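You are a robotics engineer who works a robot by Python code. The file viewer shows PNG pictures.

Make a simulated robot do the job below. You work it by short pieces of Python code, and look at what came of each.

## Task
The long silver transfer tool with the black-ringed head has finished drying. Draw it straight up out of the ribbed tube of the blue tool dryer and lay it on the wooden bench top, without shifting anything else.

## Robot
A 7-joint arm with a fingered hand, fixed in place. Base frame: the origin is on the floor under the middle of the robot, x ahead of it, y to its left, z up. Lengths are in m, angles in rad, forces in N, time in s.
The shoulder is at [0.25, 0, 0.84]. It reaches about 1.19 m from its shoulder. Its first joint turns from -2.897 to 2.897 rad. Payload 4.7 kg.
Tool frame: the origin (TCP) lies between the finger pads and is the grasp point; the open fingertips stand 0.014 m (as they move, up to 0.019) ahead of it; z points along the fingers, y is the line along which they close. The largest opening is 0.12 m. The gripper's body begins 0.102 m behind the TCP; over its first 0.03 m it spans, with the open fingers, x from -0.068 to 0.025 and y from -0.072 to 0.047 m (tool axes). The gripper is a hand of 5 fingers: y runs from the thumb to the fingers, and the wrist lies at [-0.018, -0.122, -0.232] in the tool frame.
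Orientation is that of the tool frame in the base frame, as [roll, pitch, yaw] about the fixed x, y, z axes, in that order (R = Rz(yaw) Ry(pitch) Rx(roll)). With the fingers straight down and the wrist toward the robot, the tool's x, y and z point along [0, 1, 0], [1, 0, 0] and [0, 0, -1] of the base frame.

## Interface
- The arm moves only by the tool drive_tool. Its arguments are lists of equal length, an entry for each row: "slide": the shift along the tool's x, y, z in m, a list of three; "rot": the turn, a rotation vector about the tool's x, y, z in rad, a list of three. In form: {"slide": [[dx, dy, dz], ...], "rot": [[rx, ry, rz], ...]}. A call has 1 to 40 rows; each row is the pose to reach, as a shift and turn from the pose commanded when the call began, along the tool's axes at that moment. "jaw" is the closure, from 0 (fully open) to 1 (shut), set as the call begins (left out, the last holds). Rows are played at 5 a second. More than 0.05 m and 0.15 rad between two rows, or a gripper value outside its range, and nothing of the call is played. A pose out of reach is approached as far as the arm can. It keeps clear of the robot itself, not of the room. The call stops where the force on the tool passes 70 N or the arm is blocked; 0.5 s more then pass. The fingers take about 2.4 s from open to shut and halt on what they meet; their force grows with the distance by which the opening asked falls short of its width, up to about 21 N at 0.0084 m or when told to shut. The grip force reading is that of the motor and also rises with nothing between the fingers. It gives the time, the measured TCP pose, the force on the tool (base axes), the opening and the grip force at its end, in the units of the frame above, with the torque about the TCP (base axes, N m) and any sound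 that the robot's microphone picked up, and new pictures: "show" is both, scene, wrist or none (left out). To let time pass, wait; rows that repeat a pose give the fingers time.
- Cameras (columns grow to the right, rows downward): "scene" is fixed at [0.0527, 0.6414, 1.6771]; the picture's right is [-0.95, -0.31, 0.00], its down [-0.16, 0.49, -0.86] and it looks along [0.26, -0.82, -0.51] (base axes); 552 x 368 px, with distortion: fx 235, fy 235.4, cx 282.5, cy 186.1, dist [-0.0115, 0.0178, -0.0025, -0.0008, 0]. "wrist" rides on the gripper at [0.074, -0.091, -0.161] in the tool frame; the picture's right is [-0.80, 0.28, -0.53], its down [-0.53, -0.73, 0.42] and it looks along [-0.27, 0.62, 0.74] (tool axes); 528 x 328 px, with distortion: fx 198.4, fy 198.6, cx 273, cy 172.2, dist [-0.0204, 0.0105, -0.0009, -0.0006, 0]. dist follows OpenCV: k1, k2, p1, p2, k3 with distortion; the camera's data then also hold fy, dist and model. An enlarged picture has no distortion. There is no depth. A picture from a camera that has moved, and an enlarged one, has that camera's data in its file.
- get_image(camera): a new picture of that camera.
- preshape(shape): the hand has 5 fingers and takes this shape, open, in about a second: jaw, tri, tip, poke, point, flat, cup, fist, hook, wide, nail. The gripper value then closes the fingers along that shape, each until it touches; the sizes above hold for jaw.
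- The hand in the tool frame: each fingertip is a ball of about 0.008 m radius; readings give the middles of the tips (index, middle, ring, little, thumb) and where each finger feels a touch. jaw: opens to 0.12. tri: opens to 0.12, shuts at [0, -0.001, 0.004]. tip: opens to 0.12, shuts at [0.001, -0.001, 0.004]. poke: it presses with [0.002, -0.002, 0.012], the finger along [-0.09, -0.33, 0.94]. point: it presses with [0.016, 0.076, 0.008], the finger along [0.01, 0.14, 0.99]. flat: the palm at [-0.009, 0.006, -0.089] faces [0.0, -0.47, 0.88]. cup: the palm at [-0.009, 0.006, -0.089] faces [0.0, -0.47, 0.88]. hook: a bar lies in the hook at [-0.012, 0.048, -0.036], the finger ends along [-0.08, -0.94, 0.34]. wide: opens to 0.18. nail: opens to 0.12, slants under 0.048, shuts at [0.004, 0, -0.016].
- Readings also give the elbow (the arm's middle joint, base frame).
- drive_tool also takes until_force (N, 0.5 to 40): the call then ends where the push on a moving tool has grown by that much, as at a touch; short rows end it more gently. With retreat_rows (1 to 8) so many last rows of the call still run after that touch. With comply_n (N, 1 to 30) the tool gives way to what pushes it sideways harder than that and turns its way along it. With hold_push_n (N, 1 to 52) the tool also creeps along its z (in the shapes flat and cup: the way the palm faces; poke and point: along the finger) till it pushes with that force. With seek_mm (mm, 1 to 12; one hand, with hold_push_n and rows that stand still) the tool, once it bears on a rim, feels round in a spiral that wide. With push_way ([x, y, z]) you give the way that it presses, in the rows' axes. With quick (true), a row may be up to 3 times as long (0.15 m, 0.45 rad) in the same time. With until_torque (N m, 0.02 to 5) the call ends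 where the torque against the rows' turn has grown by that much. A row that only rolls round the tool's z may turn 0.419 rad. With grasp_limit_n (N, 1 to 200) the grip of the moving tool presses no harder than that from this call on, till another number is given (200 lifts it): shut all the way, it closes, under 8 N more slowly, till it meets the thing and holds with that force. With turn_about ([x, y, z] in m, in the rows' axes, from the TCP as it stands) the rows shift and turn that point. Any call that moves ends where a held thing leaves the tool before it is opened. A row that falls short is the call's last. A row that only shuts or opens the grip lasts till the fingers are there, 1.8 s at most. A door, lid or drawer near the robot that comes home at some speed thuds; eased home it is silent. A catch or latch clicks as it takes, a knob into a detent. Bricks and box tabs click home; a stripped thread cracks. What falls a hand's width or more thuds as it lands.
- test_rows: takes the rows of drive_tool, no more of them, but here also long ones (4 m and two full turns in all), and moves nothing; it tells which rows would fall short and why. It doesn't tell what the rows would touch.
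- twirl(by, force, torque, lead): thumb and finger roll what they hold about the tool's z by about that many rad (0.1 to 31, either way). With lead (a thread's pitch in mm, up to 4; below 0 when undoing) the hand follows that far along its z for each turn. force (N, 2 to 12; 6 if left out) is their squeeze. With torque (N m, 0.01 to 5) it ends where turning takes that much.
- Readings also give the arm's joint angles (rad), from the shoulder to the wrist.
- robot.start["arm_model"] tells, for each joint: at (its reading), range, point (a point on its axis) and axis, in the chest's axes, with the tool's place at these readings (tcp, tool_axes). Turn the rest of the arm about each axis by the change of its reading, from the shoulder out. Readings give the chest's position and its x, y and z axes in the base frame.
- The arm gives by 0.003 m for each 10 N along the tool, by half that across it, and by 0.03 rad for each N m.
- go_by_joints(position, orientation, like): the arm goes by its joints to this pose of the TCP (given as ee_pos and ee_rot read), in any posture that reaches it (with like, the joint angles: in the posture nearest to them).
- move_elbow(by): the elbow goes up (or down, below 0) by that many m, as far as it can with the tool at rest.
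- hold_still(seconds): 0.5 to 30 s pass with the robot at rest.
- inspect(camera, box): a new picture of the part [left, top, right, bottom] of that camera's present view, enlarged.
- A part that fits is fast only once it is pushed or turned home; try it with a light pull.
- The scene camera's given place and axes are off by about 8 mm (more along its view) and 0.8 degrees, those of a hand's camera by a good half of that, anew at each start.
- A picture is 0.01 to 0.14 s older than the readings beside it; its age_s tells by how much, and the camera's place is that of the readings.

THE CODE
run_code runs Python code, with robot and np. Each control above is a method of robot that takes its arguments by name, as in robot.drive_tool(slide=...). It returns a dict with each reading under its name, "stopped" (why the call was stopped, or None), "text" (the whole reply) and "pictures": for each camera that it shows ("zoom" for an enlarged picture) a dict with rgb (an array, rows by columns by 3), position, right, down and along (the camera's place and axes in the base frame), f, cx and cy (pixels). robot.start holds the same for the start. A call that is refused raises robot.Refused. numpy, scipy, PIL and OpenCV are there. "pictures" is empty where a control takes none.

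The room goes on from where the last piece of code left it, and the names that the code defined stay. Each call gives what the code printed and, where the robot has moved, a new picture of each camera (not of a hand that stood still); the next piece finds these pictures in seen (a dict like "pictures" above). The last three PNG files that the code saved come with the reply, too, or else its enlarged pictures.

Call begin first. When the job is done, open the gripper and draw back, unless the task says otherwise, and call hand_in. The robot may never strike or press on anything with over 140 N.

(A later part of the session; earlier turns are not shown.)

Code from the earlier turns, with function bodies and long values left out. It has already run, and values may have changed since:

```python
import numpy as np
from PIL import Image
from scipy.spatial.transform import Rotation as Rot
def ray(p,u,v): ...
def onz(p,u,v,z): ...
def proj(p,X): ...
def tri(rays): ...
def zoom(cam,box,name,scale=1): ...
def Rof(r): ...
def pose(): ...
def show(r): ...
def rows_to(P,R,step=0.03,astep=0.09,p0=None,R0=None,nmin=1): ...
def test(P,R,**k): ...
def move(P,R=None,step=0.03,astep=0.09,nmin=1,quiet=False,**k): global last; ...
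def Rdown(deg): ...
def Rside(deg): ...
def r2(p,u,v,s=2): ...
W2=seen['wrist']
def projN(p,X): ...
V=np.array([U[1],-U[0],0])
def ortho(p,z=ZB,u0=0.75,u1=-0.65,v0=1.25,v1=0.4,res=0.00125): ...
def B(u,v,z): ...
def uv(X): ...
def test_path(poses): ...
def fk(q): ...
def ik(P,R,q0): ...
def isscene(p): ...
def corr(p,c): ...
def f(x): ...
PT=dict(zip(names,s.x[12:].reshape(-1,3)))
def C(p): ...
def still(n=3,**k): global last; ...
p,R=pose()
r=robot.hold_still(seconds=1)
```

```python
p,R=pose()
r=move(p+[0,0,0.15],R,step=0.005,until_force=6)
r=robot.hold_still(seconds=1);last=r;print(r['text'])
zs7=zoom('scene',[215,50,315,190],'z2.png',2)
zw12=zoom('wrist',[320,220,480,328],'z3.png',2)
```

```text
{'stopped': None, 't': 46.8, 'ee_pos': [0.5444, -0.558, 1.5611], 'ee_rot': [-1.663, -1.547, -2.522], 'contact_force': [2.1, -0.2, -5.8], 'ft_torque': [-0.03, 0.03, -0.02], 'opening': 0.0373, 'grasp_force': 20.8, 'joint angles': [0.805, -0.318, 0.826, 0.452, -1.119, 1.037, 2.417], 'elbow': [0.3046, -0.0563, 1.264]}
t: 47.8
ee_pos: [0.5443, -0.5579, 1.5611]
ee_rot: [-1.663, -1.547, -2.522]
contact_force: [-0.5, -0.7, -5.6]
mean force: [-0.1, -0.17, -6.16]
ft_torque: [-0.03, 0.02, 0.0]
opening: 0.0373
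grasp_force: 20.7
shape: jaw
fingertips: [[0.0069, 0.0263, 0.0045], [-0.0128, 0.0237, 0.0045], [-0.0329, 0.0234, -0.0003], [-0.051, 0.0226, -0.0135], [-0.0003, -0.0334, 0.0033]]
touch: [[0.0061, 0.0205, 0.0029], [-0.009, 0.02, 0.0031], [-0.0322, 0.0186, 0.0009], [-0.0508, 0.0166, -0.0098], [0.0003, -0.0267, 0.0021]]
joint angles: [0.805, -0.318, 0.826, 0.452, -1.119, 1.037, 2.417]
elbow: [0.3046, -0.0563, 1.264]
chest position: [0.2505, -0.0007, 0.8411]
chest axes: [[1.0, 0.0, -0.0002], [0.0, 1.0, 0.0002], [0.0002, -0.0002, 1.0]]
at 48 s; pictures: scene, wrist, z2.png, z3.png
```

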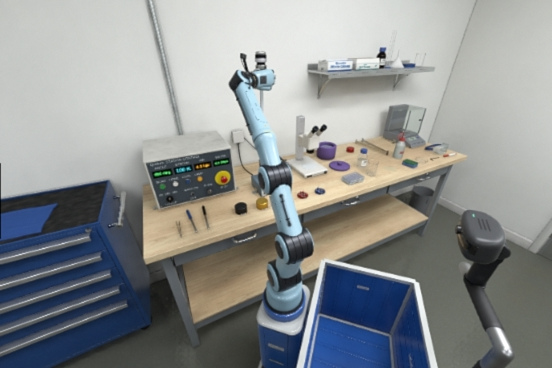

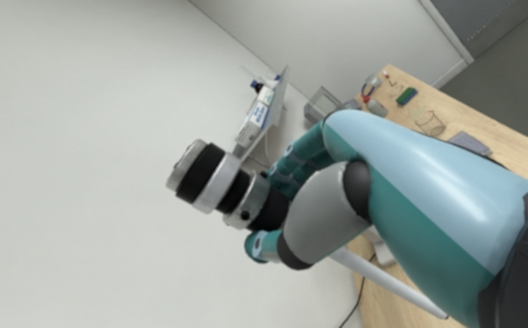

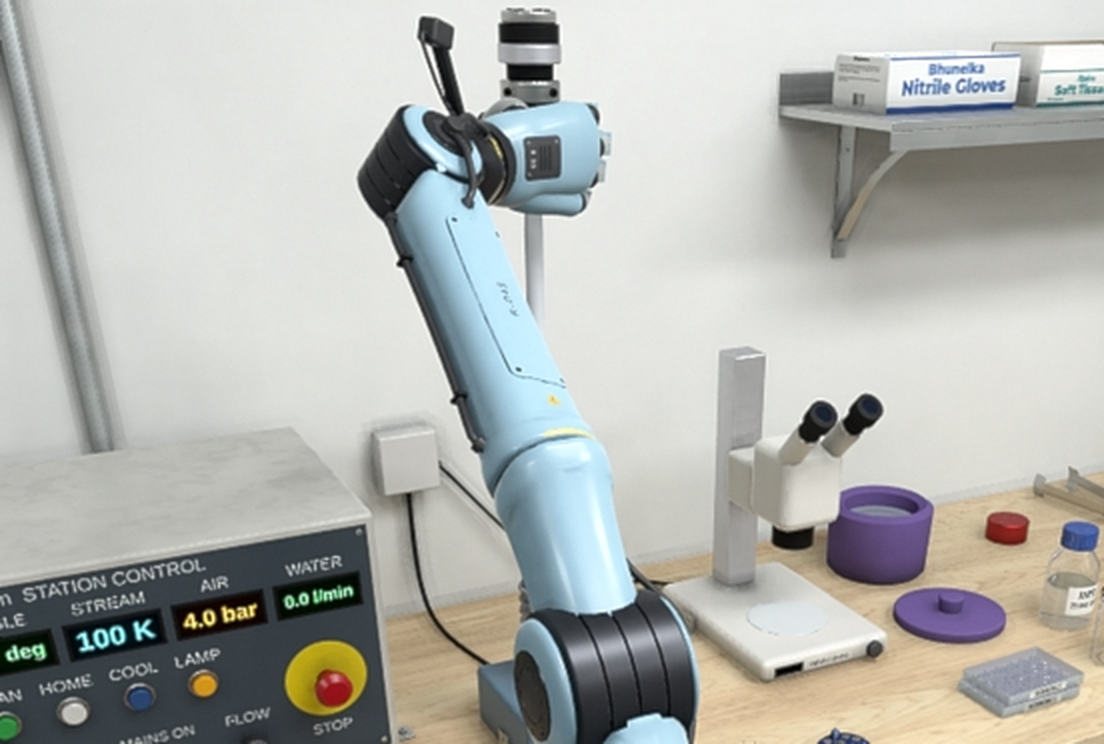

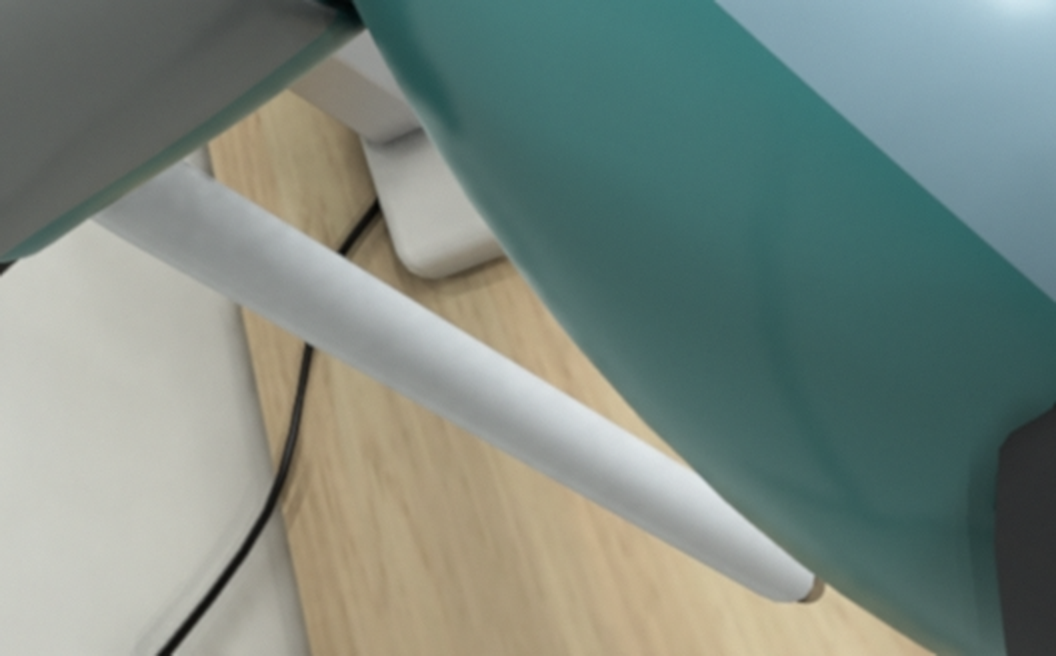

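```python
p,R=pose()
X,e=tri([r2(C(zw12),812,590),(p+R@np.array([0,-0.003,0]),R[:,0])]);print(X,e,R.T@(X-p))
X,e=tri([r2(C(zw12),812,590),(p+R@np.array([0,-0.003,0]),np.array([0,0,1.]))]);print(X,e,R.T@(X-p))
W5=seen['wrist']
a=ortho(C(W2),z=0.90,u0=0.2,u1=-0.9,v0=1.0,v1=0.42,res=0.001)
zs8=zoom('scene',[280,150,390,205],'z1.png',2)
b=ortho(C(zs8),z=0.90,u0=0.2,u1=-0.9,v0=1.0,v1=0.42,res=0.001)
Image.fromarray(a).save('z2.png');Image.fromarray(b).save('z3.png')
```

```text
[ 0.55397683 -0.55208713  1.2519618 ] [0.0010939169853303246, 0.0010939169853303363] [-0.30931845 -0.00395989  0.00052465]
[ 0.55111072 -0.55609847  1.2439735 ] [0.004229138193393275, 0.004229138193393068] [-0.31719354  0.00072356  0.00256588]
at 48 s; pictures: z1.png, z2.png, z3.png
```

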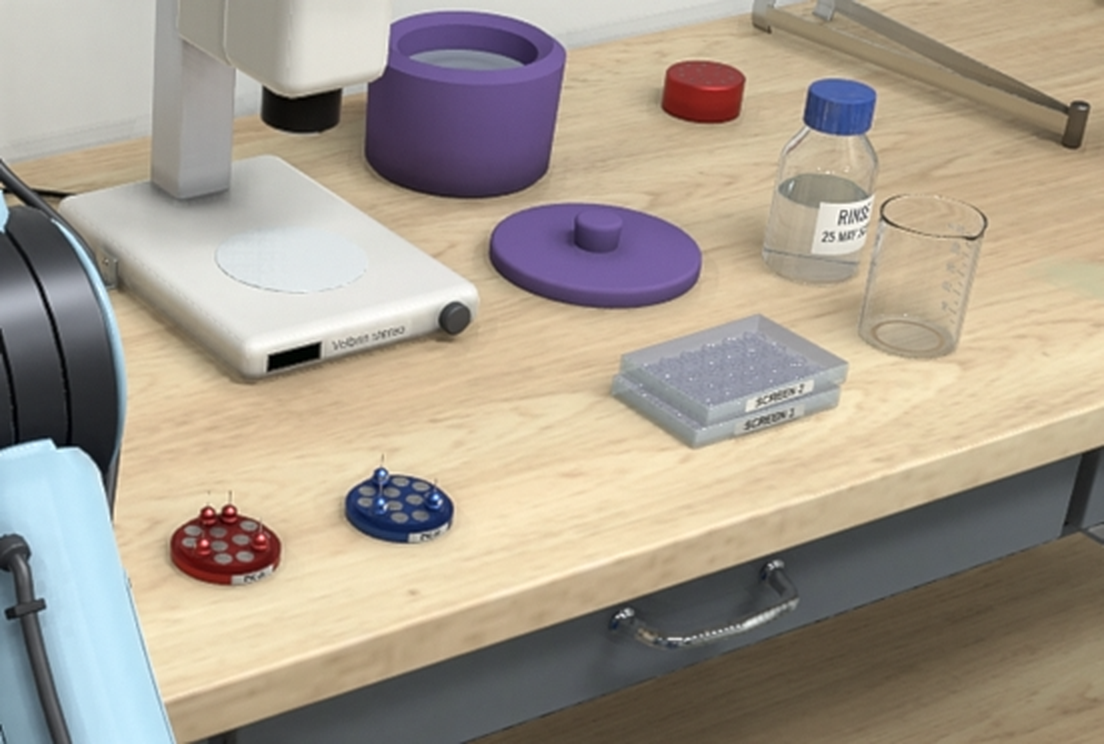

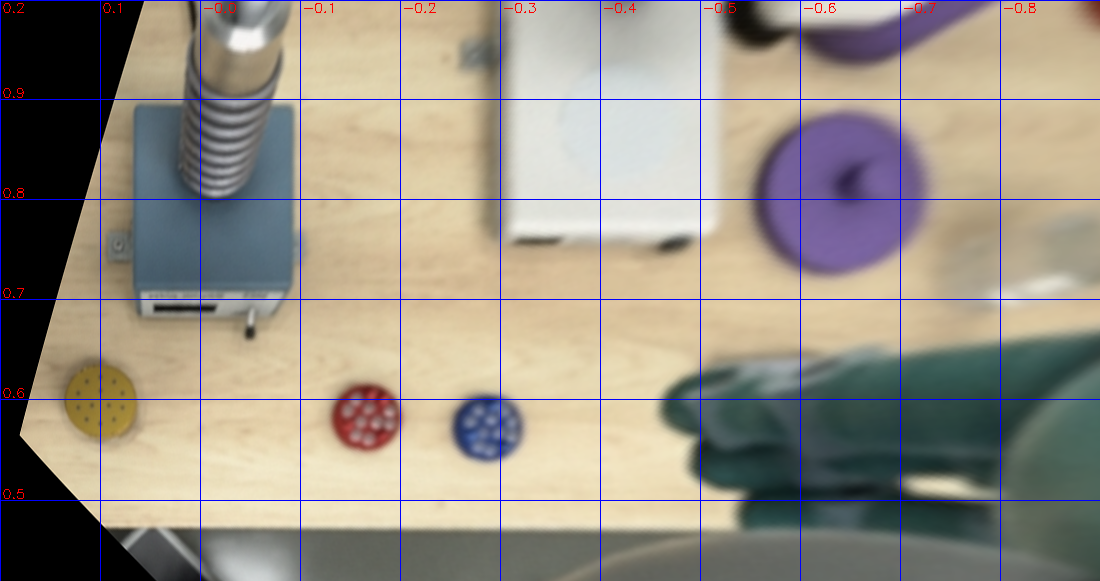

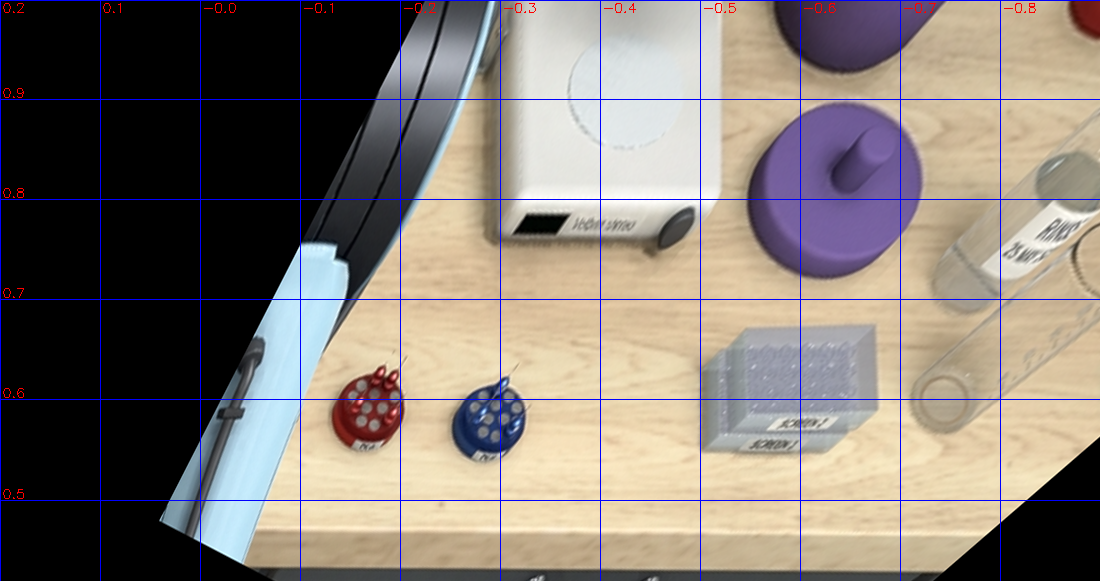

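```python
from scipy.spatial.transform import Slerp
p,R=pose()
ang=np.degrees(np.arctan2(V[1],V[0]))
Rl=Rdown(ang+3)   # head a little farther back than the tip
print('x axis in bench frame',uv(Rl[:,0]).round(3))
P1=B(-0.08,0.63,1.52);P2=B(-0.16,0.60,1.27);P3=B(-0.203,0.62,1.05)
def interp(Pa,Ra,Pb,Rb,t):
    return Pa+(Pb-Pa)*t,Ra@Rot.from_rotvec(Rot.from_matrix(Ra.T@Rb).as_rotvec()*t).as_matrix()
path=[interp(p,R,P1,R,t) for t in(0.5,1)]+[interp(P1,R,P2,Rl,t) for t in np.linspace(0.1,1,10)]+[interp(P2,Rl,P3,Rl,t) for t in(0.5,1)]
q=np.array(last['joint angles'])
for P,Rr in path:
    q,e=ik(P,Rr,q);pts=fk(q)[2]
    sh=np.array([P+Rr@[x,0,0] for x in np.linspace(-0.32,0.095,30)])
    arm=np.concatenate([np.linspace(pts[i],pts[i+1],12) for i in range(1,5)])
    da=np.linalg.norm(sh[:,None]-arm[None],axis=2).min()
    de=min(np.linalg.norm(sh-B(*E),axis=1).min() for E in[(-0.325,0.745,1.245),(-0.405,0.755,1.24)])
    dt=np.linalg.norm(sh-PT['mouth'],axis=1).min()
    print(q.round(2),'tip',uv(sh[0]).round(2),'arm %.2f eye %.2f tube %.2f'%(da,de,dt))
test_path(path)
r=move(P1,R,step=0.01)
```

```text
x axis in bench frame [ 0.999 -0.052  0.   ]
[ 0.91 -0.57  0.95  0.62 -1.05  0.94  2.41] tip [-0.04  0.71  1.22] arm 0.26 eye 0.29 tube 0.12
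[ 1.07 -0.78  1.01  0.79 -0.92  0.82  2.33] tip [-0.07  0.63  1.2 ] arm 0.26 eye 0.28 tube 0.18
[ 1.25 -0.81  0.96  0.92 -0.54  0.6   1.88] tip [-0.12  0.59  1.18] arm 0.26 eye 0.26 tube 0.23
[ 1.43 -0.83  0.99  0.91  0.04  0.55  1.2 ] tip [-0.17  0.55  1.17] arm 0.26 eye 0.25 tube 0.28
[ 1.57 -0.83  1.08  0.81  0.48  0.68  0.65] tip [-0.23  0.52  1.17] arm 0.26 eye 0.24 tube 0.32
[ 1.68 -0.78  1.11  0.72  0.7   0.87  0.29] tip [-0.28  0.5   1.17] arm 0.26 eye 0.23 tube 0.33
[ 1.74 -0.69  1.1   0.65  0.79  1.04  0.05] tip [-0.33  0.5   1.19] arm 0.26 eye 0.22 tube 0.33
[ 1.77 -0.6   1.06  0.59  0.81  1.2  -0.15] tip [-0.38  0.5   1.2 ] arm 0.26 eye 0.21 tube 0.32
[ 1.77 -0.49  1.01  0.53  0.77  1.35 -0.31] tip [-0.42  0.52  1.22] arm 0.26 eye 0.19 tube 0.29
[ 1.74 -0.4   0.96  0.47  0.71  1.47 -0.46] tip [-0.45  0.54  1.24] arm 0.26 eye 0.18 tube 0.27
[ 1.71 -0.32  0.92  0.43  0.62  1.58 -0.61] tip [-0.47  0.58  1.26] arm 0.26 eye 0.16 tube 0.25
[ 1.66 -0.25  0.89  0.4   0.5   1.66 -0.76] tip [-0.48  0.62  1.27] arm 0.25 eye 0.14 tube 0.24
[ 1.67 -0.41  1.13  0.55  0.51  1.48 -0.88] tip [-0.5   0.63  1.16] arm 0.26 eye 0.15 tube 0.20
[ 1.68 -0.49  1.3   0.65  0.53  1.31 -0.99] tip [-0.52  0.64  1.05] arm 0.26 eye 0.23 tube 0.21
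every row is in reach
fingertips at the last pose, as now bent (base frame): [[0.32, -0.591, 1.045], [0.305, -0.605, 1.046], [0.292, -0.62, 1.05], [0.278, -0.632, 1.064], [0.272, -0.557, 1.046]]
{'stopped': None, 't': 51.9, 'ee_pos': [0.3912, -0.4999, 1.5204], 'ee_rot': [-1.663, -1.547, -2.522], 'contact_force': [-0.4, -0.4, -6.5], 'ft_torque': [0.01, 0.03, 0.01], 'opening': 0.0371, 'grasp_force': 21.2, 'joint angles': [1.068, -0.784, 1.019, 0.775, -0.918, 0.824, 2.327], 'elbow': [0.2147, 0.0658, 1.2411]}
at 52 s; pictures: scene, wrist
```

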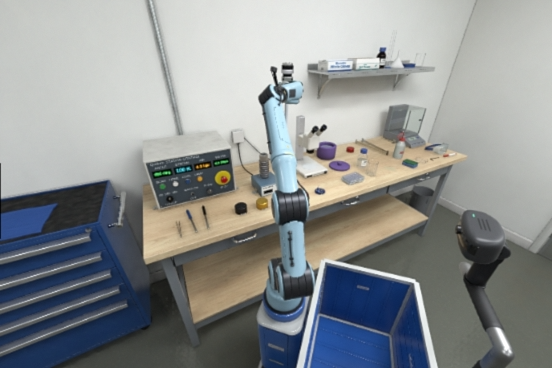

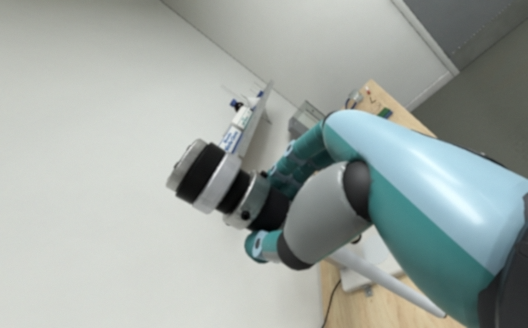

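```python
Rl=Rdown(ang-3);print(uv(Rl[:,0]).round(3))
Ra=pose()[1]
def loads(n=6):
    global last
    Fs=[];Ts=[]
    for i in range(n):
        r=robot.hold_still(seconds=0.5);last=r;Fs.append(r.get('mean force',r['contact_force']));Ts.append(r['ft_torque'])
    F=np.mean(Fs,0);T=np.mean(Ts,0);R=pose()[1]
    print('F',F.round(2),'T',T.round(3),'tool F',(R.T@F).round(2),'tool T',(R.T@T).round(3),'grip',r['grasp_force'],r['opening'],'touch',r.get('touch'))
    return R.T@F,R.T@T
Fa,Ta=loads()
P,Rr=interp(P1,Ra,P2,Rl,0.35)
r=move(P,Rr,step=0.01,astep=0.03)
Fb,Tb=loads()
print('com x',(Tb-Ta)[2]/Fb[1],-(Tb-Ta)[1]/Fb[2])
zw13=zoom('wrist',[155,120,325,290],'z1.png',2)
```

```text
[0.999 0.052 0.   ]
F [-0.11  0.03 -6.11] T [0.013 0.015 0.013] tool F [-6.11  0.23 -0.07] tool T [ 0.013 -0.019 -0.006] grip 20.3 0.0375 touch [[0.0066, 0.0214, 0.0019], [-0.0079, 0.0207, 0.0041], [-0.0325, 0.0184, 0.0006], None, [0.0002, -0.0268, 0.0026]]
{'stopped': None, 't': 61.0, 'ee_pos': [0.3613, -0.5131, 1.4308], 'ee_rot': [2.52, -0.972, 0.071], 'contact_force': [0.1, -0.7, -4.7], 'ft_torque': [-0.04, -0.02, 0.01], 'opening': 0.0371, 'grasp_force': 21.0, 'joint angles': [1.611, -0.745, 0.918, 0.937, 0.559, 0.724, 0.492], 'elbow': [0.2517, 0.0821, 1.2518]}
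F [-0.04 -0.06 -5.96] T [-0.008 -0.018  0.007] tool F [-4.94 -1.88  2.73] tool T [0.    0.021 0.001] grip 21.0 0.0364 touch [[0.007, 0.0196, 0.0035], [-0.0093, 0.0197, 0.0026], [-0.0335, 0.0177, 0.0012], None, [-0.0001, -0.0269, 0.0024]]
com x -0.003754963093439127 -0.014842364021933683
at 64 s; pictures: scene, wrist, z1.png
```

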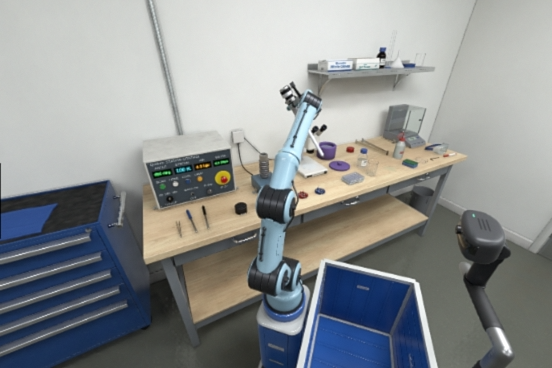

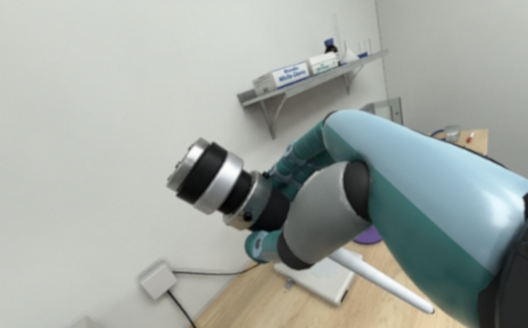

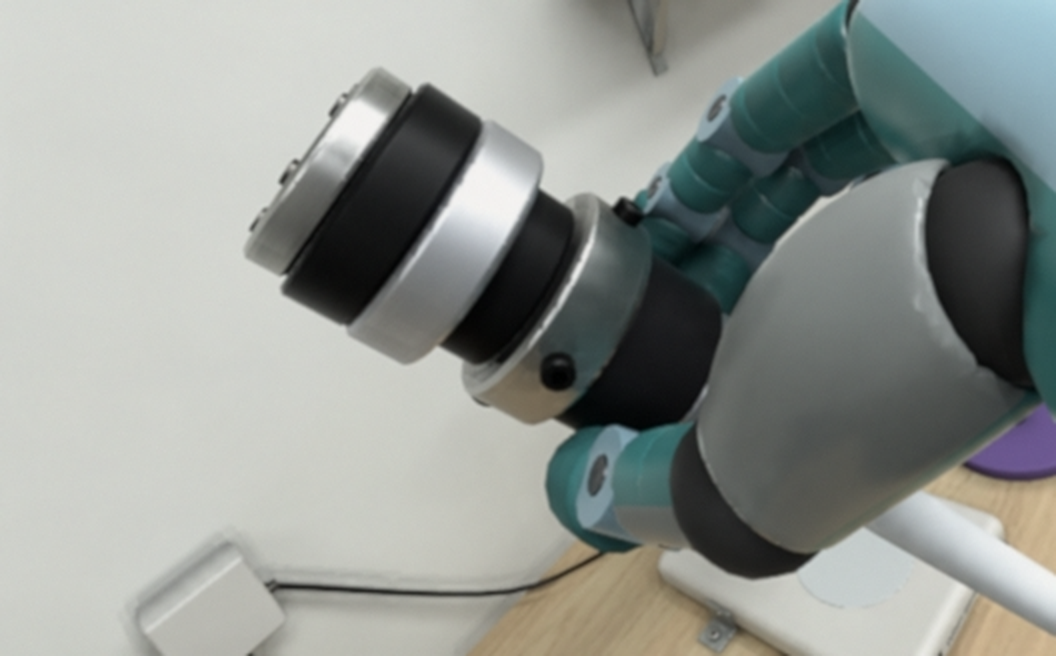

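```python
def tool_ray(p,u,v,s=2):
    o,d=r2(C(p),u,v,s);P,R=pose();return R.T@(o-P),R.T@d
def on_sphere(o,d,c,rad):
    b=(o-c)@d;cc=(o-c)@(o-c)-rad*rad;t=-b+np.sqrt(b*b-cc);return o+t*d
za=zoom('wrist',[320,220,480,328],'z1.png',2)
r=robot.hold_still(seconds=4);last=r
zb=zoom('wrist',[320,220,480,328],'z2.png',2)
print(on_sphere(*tool_ray(seen['wrist'],431,309.5,1),np.array([0,-0.003,0]),0.31))
print(r['text'])
```

```text
[-0.30932097  0.00331078  0.01951181]
t: 68.0
ee_pos: [0.3613, -0.5131, 1.4311]
ee_rot: [2.52, -0.972, 0.071]
contact_force: [0.6, 0.0, -5.5]
mean force: [-0.11, 0.08, -6.03]
ft_torque: [-0.05, 0.0, 0.01]
opening: 0.0364
grasp_force: 21.1
shape: jaw
fingertips: [[0.0073, 0.0257, 0.0062], [-0.0137, 0.0234, 0.0051], [-0.0329, 0.0247, 0.0001], [-0.0514, 0.0219, -0.015], [0.0009, -0.0326, 0.0035]]
touch: [[0.0073, 0.0196, 0.0032], [-0.0092, 0.0204, 0.0029], [-0.0319, 0.0174, 0.0022], -, [0.0011, -0.0277, 0.0016]]
joint angles: [1.613, -0.745, 0.918, 0.937, 0.56, 0.724, 0.49]
elbow: [0.2517, 0.0821, 1.2518]
chest position: [0.2504, -0.0007, 0.8411]
chest axes: [[1.0, 0.0, -0.0002], [0.0, 1.0, 0.0001], [0.0002, -0.0001, 1.0]]
at 68 s; pictures: scene, wrist, z1.png, z2.png
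```

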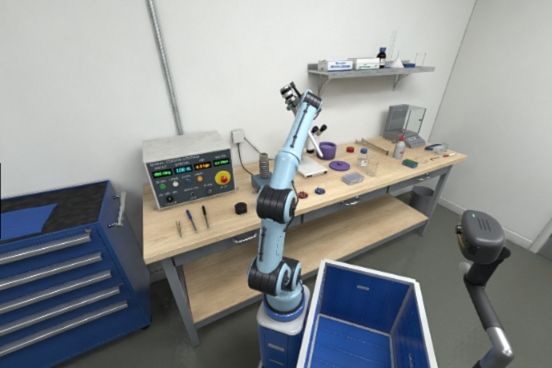

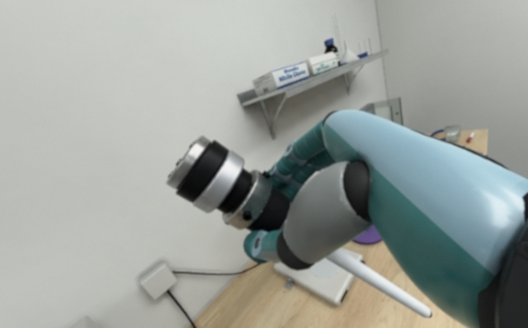

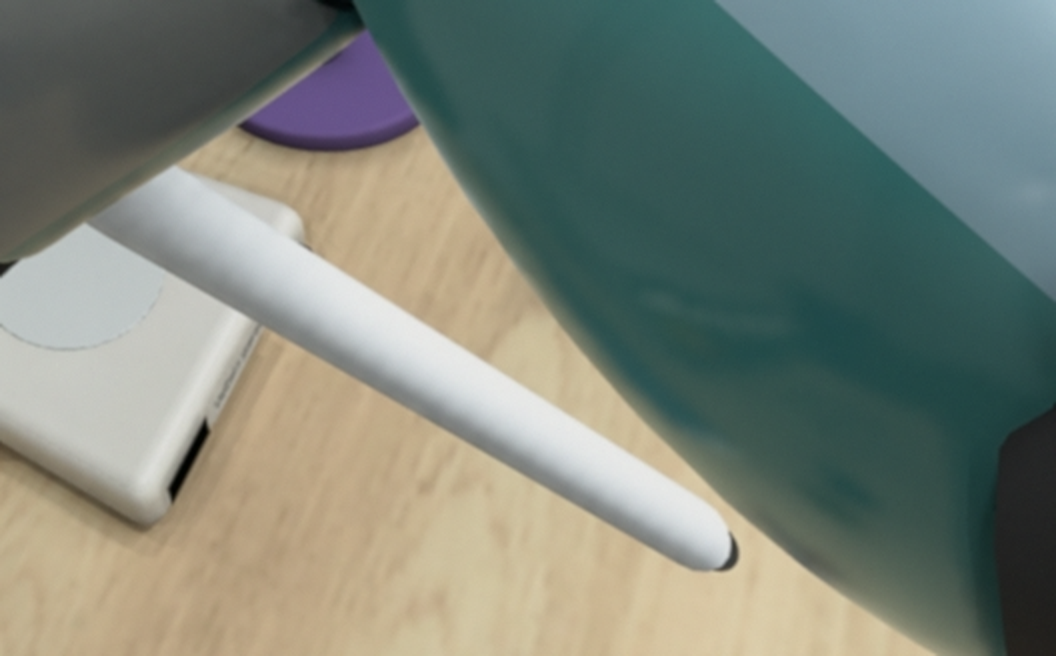

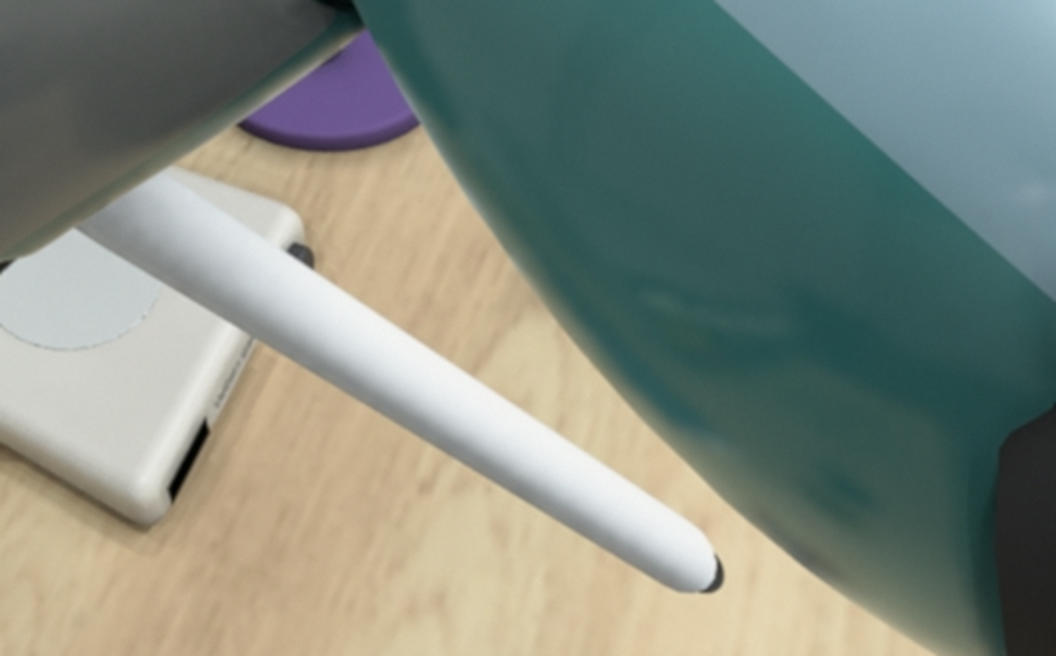

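```python
for z_,uvp in((za,(722,550)),(zb,(708,572))):
    print(on_sphere(*tool_ray(z_,*uvp),np.array([0,-0.003,0]),0.31).round(4))
P2=B(-0.17,0.60,1.24)
r=move(P2,Rl,step=0.012,astep=0.06)
print(r.get('touch'),r['fingertips'])
za=zoom('wrist',[320,220,480,328],'z1.png',2)
zw13=zoom('wrist',[155,120,325,290],'z2.png',2)
zs9=zoom('scene',[260,90,370,200],'z3.png',2)
```

```text
[-0.3094  0.0023  0.0189]
[-0.3092 -0.0026  0.0228]
{'stopped': None, 't': 73.8, 'ee_pos': [0.3062, -0.5429, 1.2418], 'ee_rot': [-3.14, -0.003, 0.735], 'contact_force': [0.2, 0.4, -6.2], 'ft_torque': [-0.01, -0.07, -0.03], 'opening': 0.0366, 'grasp_force': 21.0, 'joint angles': [1.656, -0.304, 0.84, 0.62, 0.459, 1.517, -0.733], 'elbow': [0.2419, -0.0846, 1.2596]}
[[0.0069, 0.0204, 0.0032], [-0.0093, 0.0202, 0.0044], [-0.0321, 0.0171, 0.0014], None, [0.0011, -0.0278, 0.0026]] [[0.0073, 0.0257, 0.0062], [-0.0137, 0.0234, 0.0051], [-0.0314, 0.0231, 0.0006], [-0.0514, 0.0219, -0.015], [0.0009, -0.0326, 0.0035]]
at 74 s; pictures: scene, wrist, z1.png, z2.png, z3.png
```

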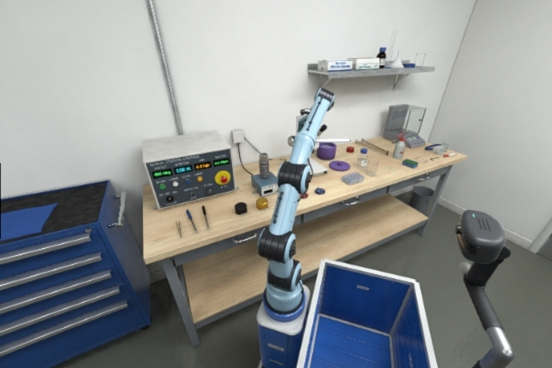

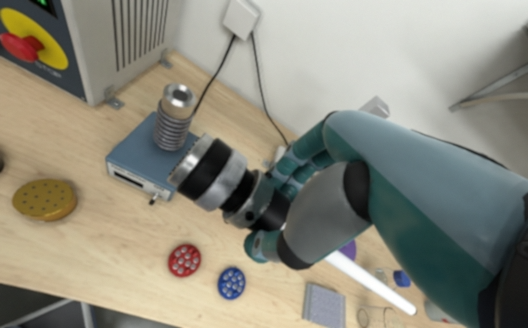

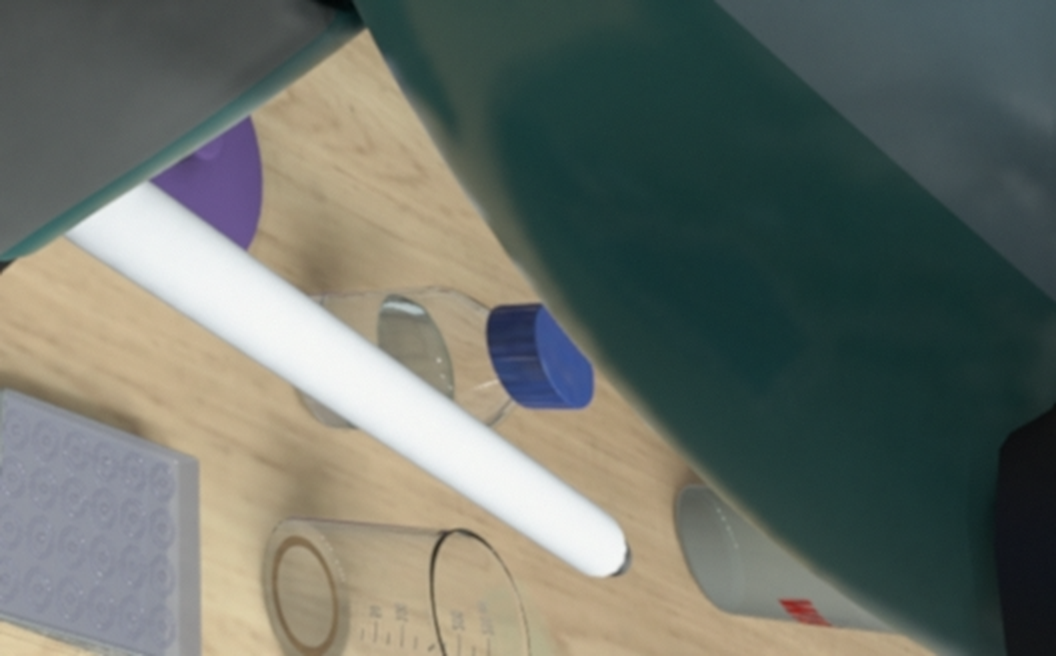

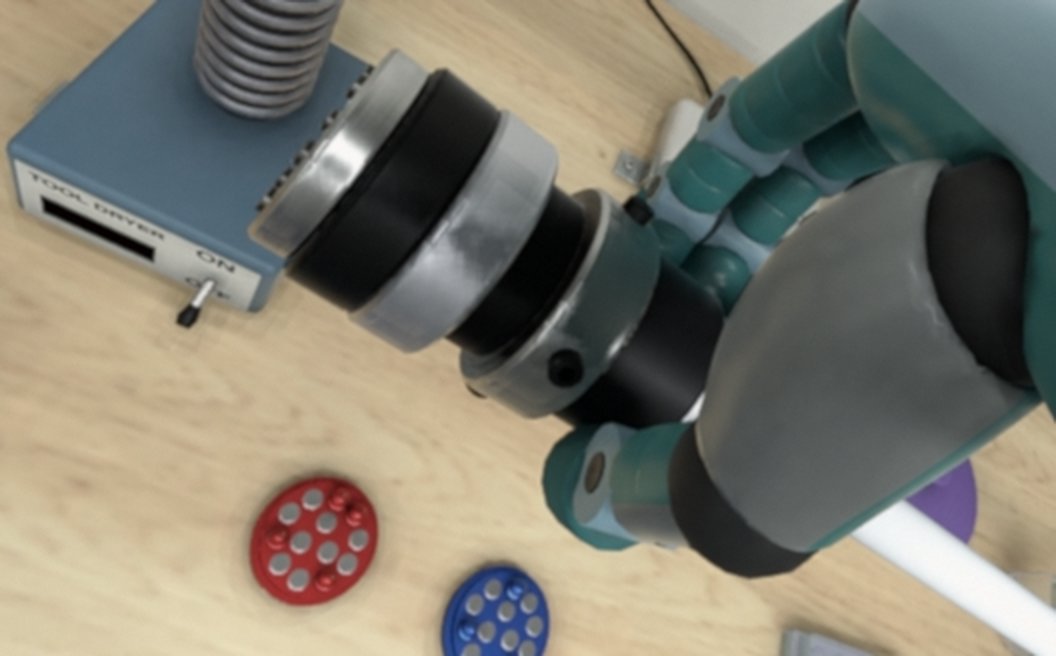

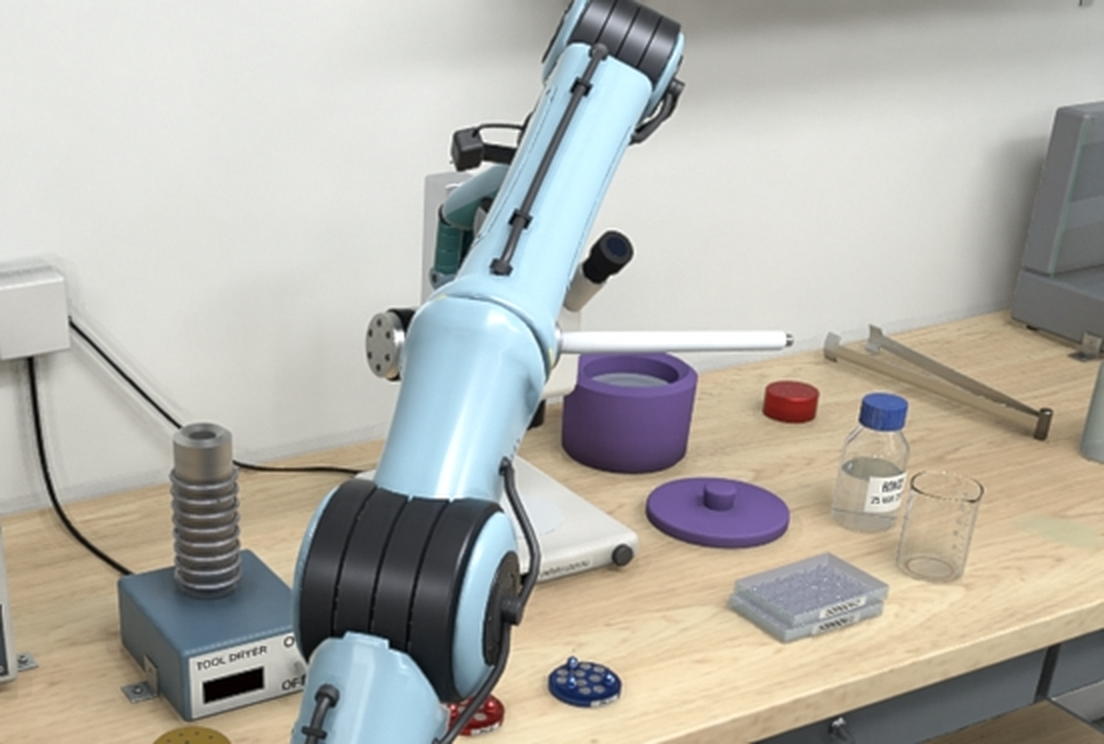

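```python
p,R=pose()
Xt,e=tri([r2(C(za),622,562),r2(C(zs9),792,340)]);print('tip',uv(Xt).round(3),(R.T@(Xt-p)).round(4),e)
Xh,e=tri([r2(C(zw13),322,140),r2(C(zs9),382,344)]);print('head',uv(Xh).round(3),(R.T@(Xh-p)).round(4),e)
print(on_sphere(*tool_ray(za,618,560),np.array([0,-0.003,0]),0.31).round(4))
r=move(B(-0.195,0.64,1.11),Rl,step=0.012)
r=move(B(-0.203,0.695,1.045),Rl,step=0.012)
print(r.get('touch'),r['fingertips'])
za=zoom('wrist',[320,220,480,328],'z1.png',2)
zw13=zoom('wrist',[155,120,325,290],'z2.png',2)
zs9=zoom('scene',[260,130,370,210],'z3.png',2)
```

```text
tip [-0.484  0.582  1.197] [-0.3157 -0.0012  0.0438] [0.00032819868407100186, 0.0003281986840711138]
head [-0.081  0.601  1.255] [ 0.088  -0.0037 -0.013 ] [0.0004973107986055529, 0.000497310798605545]
[-0.3073 -0.0028  0.0407]
{'stopped': None, 't': 76.8, 'ee_pos': [0.3164, -0.5895, 1.1078], 'ee_rot': [-3.14, -0.001, 0.735], 'contact_force': [-0.3, -0.1, -6.6], 'ft_torque': [0.04, -0.05, -0.03], 'opening': 0.0366, 'grasp_force': 21.4, 'joint angles': [1.628, -0.391, 1.058, 0.745, 0.466, 1.276, -0.826], 'elbow': [0.245, -0.0897, 1.2335]}
{'stopped': None, 't': 78.7, 'ee_pos': [0.3511, -0.6361, 1.0486], 'ee_rot': [3.135, -0.003, 0.734], 'contact_force': [0.1, 0.8, -6.1], 'ft_torque': [0.02, -0.05, -0.03], 'opening': 0.0366, 'grasp_force': 21.8, 'joint angles': [1.566, -0.326, 1.124, 0.712, 0.459, 1.155, -0.813], 'elbow': [0.2504, -0.1252, 1.2121]}
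[[0.0071, 0.0201, 0.0027], [-0.009, 0.0202, 0.0045], [-0.0329, 0.0169, 0.0019], None, [0.0, -0.027, 0.0021]] [[0.0073, 0.0257, 0.0062], [-0.0137, 0.0234, 0.0051], [-0.0325, 0.0233, -0.0001], [-0.0514, 0.0219, -0.015], [0.0009, -0.0326, 0.0035]]
at 79 s; pictures: scene, wrist, z1.png, z2.png, z3.png
```

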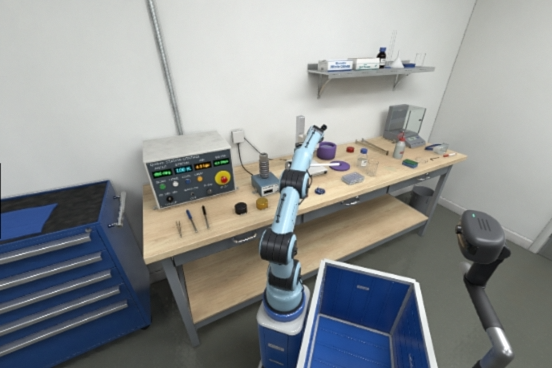

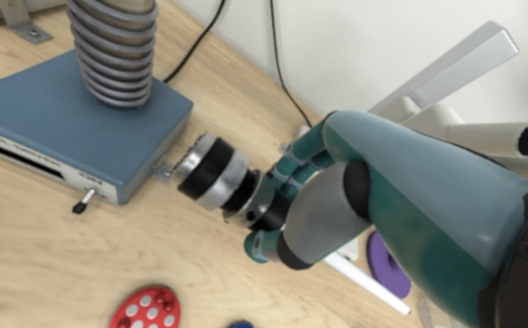

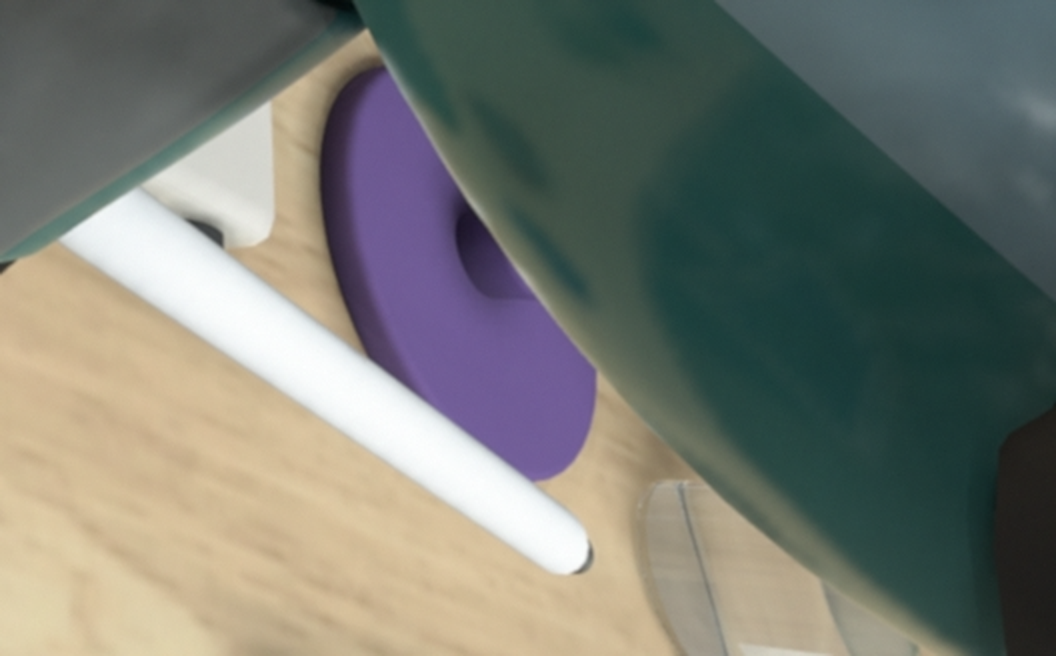

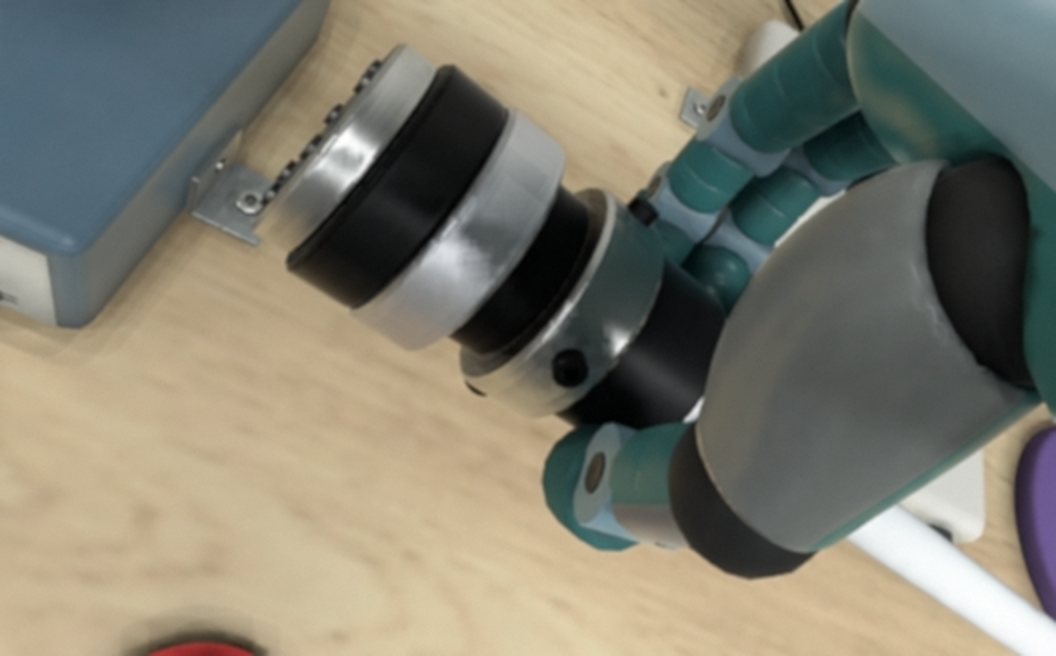

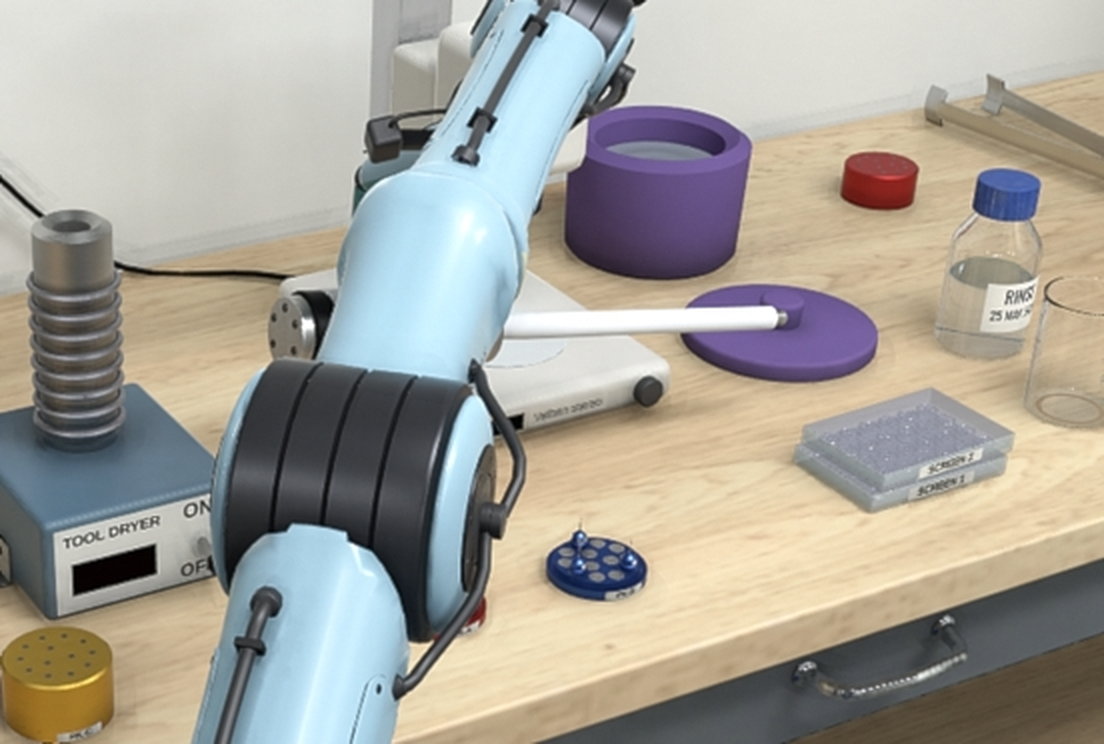

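```python
p,R=pose()
Xt,e=tri([r2(C(za),584,558),r2(C(zs9),786,318)]);print('tip',uv(Xt).round(3),(R.T@(Xt-p)).round(4),e)
Xh,e=tri([r2(C(zw13),326,136),r2(C(zs9),288,330)]);print('head',uv(Xh).round(3),(R.T@(Xh-p)).round(4),e)
Rl2=Rl@Rot.from_rotvec([0,-0.085,0]).as_matrix()
r=move(B(-0.203,0.703,0.965),Rl2,step=0.006,until_force=4)
print(r.get('touch'),r['fingertips'],uv(pose()[0]))
za=zoom('wrist',[320,220,480,328],'z1.png',2)
zw13=zoom('wrist',[155,120,325,290],'z2.png',2)
zs9=zoom('scene',[260,130,370,210],'z3.png',2)
```

```text
tip [-0.518  0.677  0.993] [-0.3154 -0.0041  0.0545] [1.6587797175919042e-05, 1.658779717565002e-05]
head [-0.116  0.695  1.065] [ 0.0872 -0.0071 -0.016 ] [0.0005257423081223835, 0.0005257423081225198]
{'stopped': None, 't': 82.6, 'ee_pos': [0.3538, -0.6398, 0.9633], 'ee_rot': [-3.134, 0.088, 0.735], 'contact_force': [-0.2, 1.0, -6.3], 'ft_torque': [0.02, -0.04, 0.02], 'opening': 0.0366, 'grasp_force': 21.0, 'joint angles': [1.527, -0.408, 1.25, 0.822, 0.408, 0.955, -0.869], 'elbow': [0.2539, -0.1142, 1.1938]}
[[0.0064, 0.0204, 0.0027], [-0.009, 0.0198, 0.0041], [-0.032, 0.0169, 0.0013], None, [0.0, -0.0272, 0.0021]] [[0.0073, 0.0257, 0.0062], [-0.0137, 0.0234, 0.0051], [-0.0325, 0.0233, -0.0001], [-0.0514, 0.0219, -0.015], [0.0003, -0.0335, 0.0044]] [-0.20391273  0.70209549  0.9633    ]
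at 83 s; pictures: scene, wrist, z1.png, z2.png, z3.png
```

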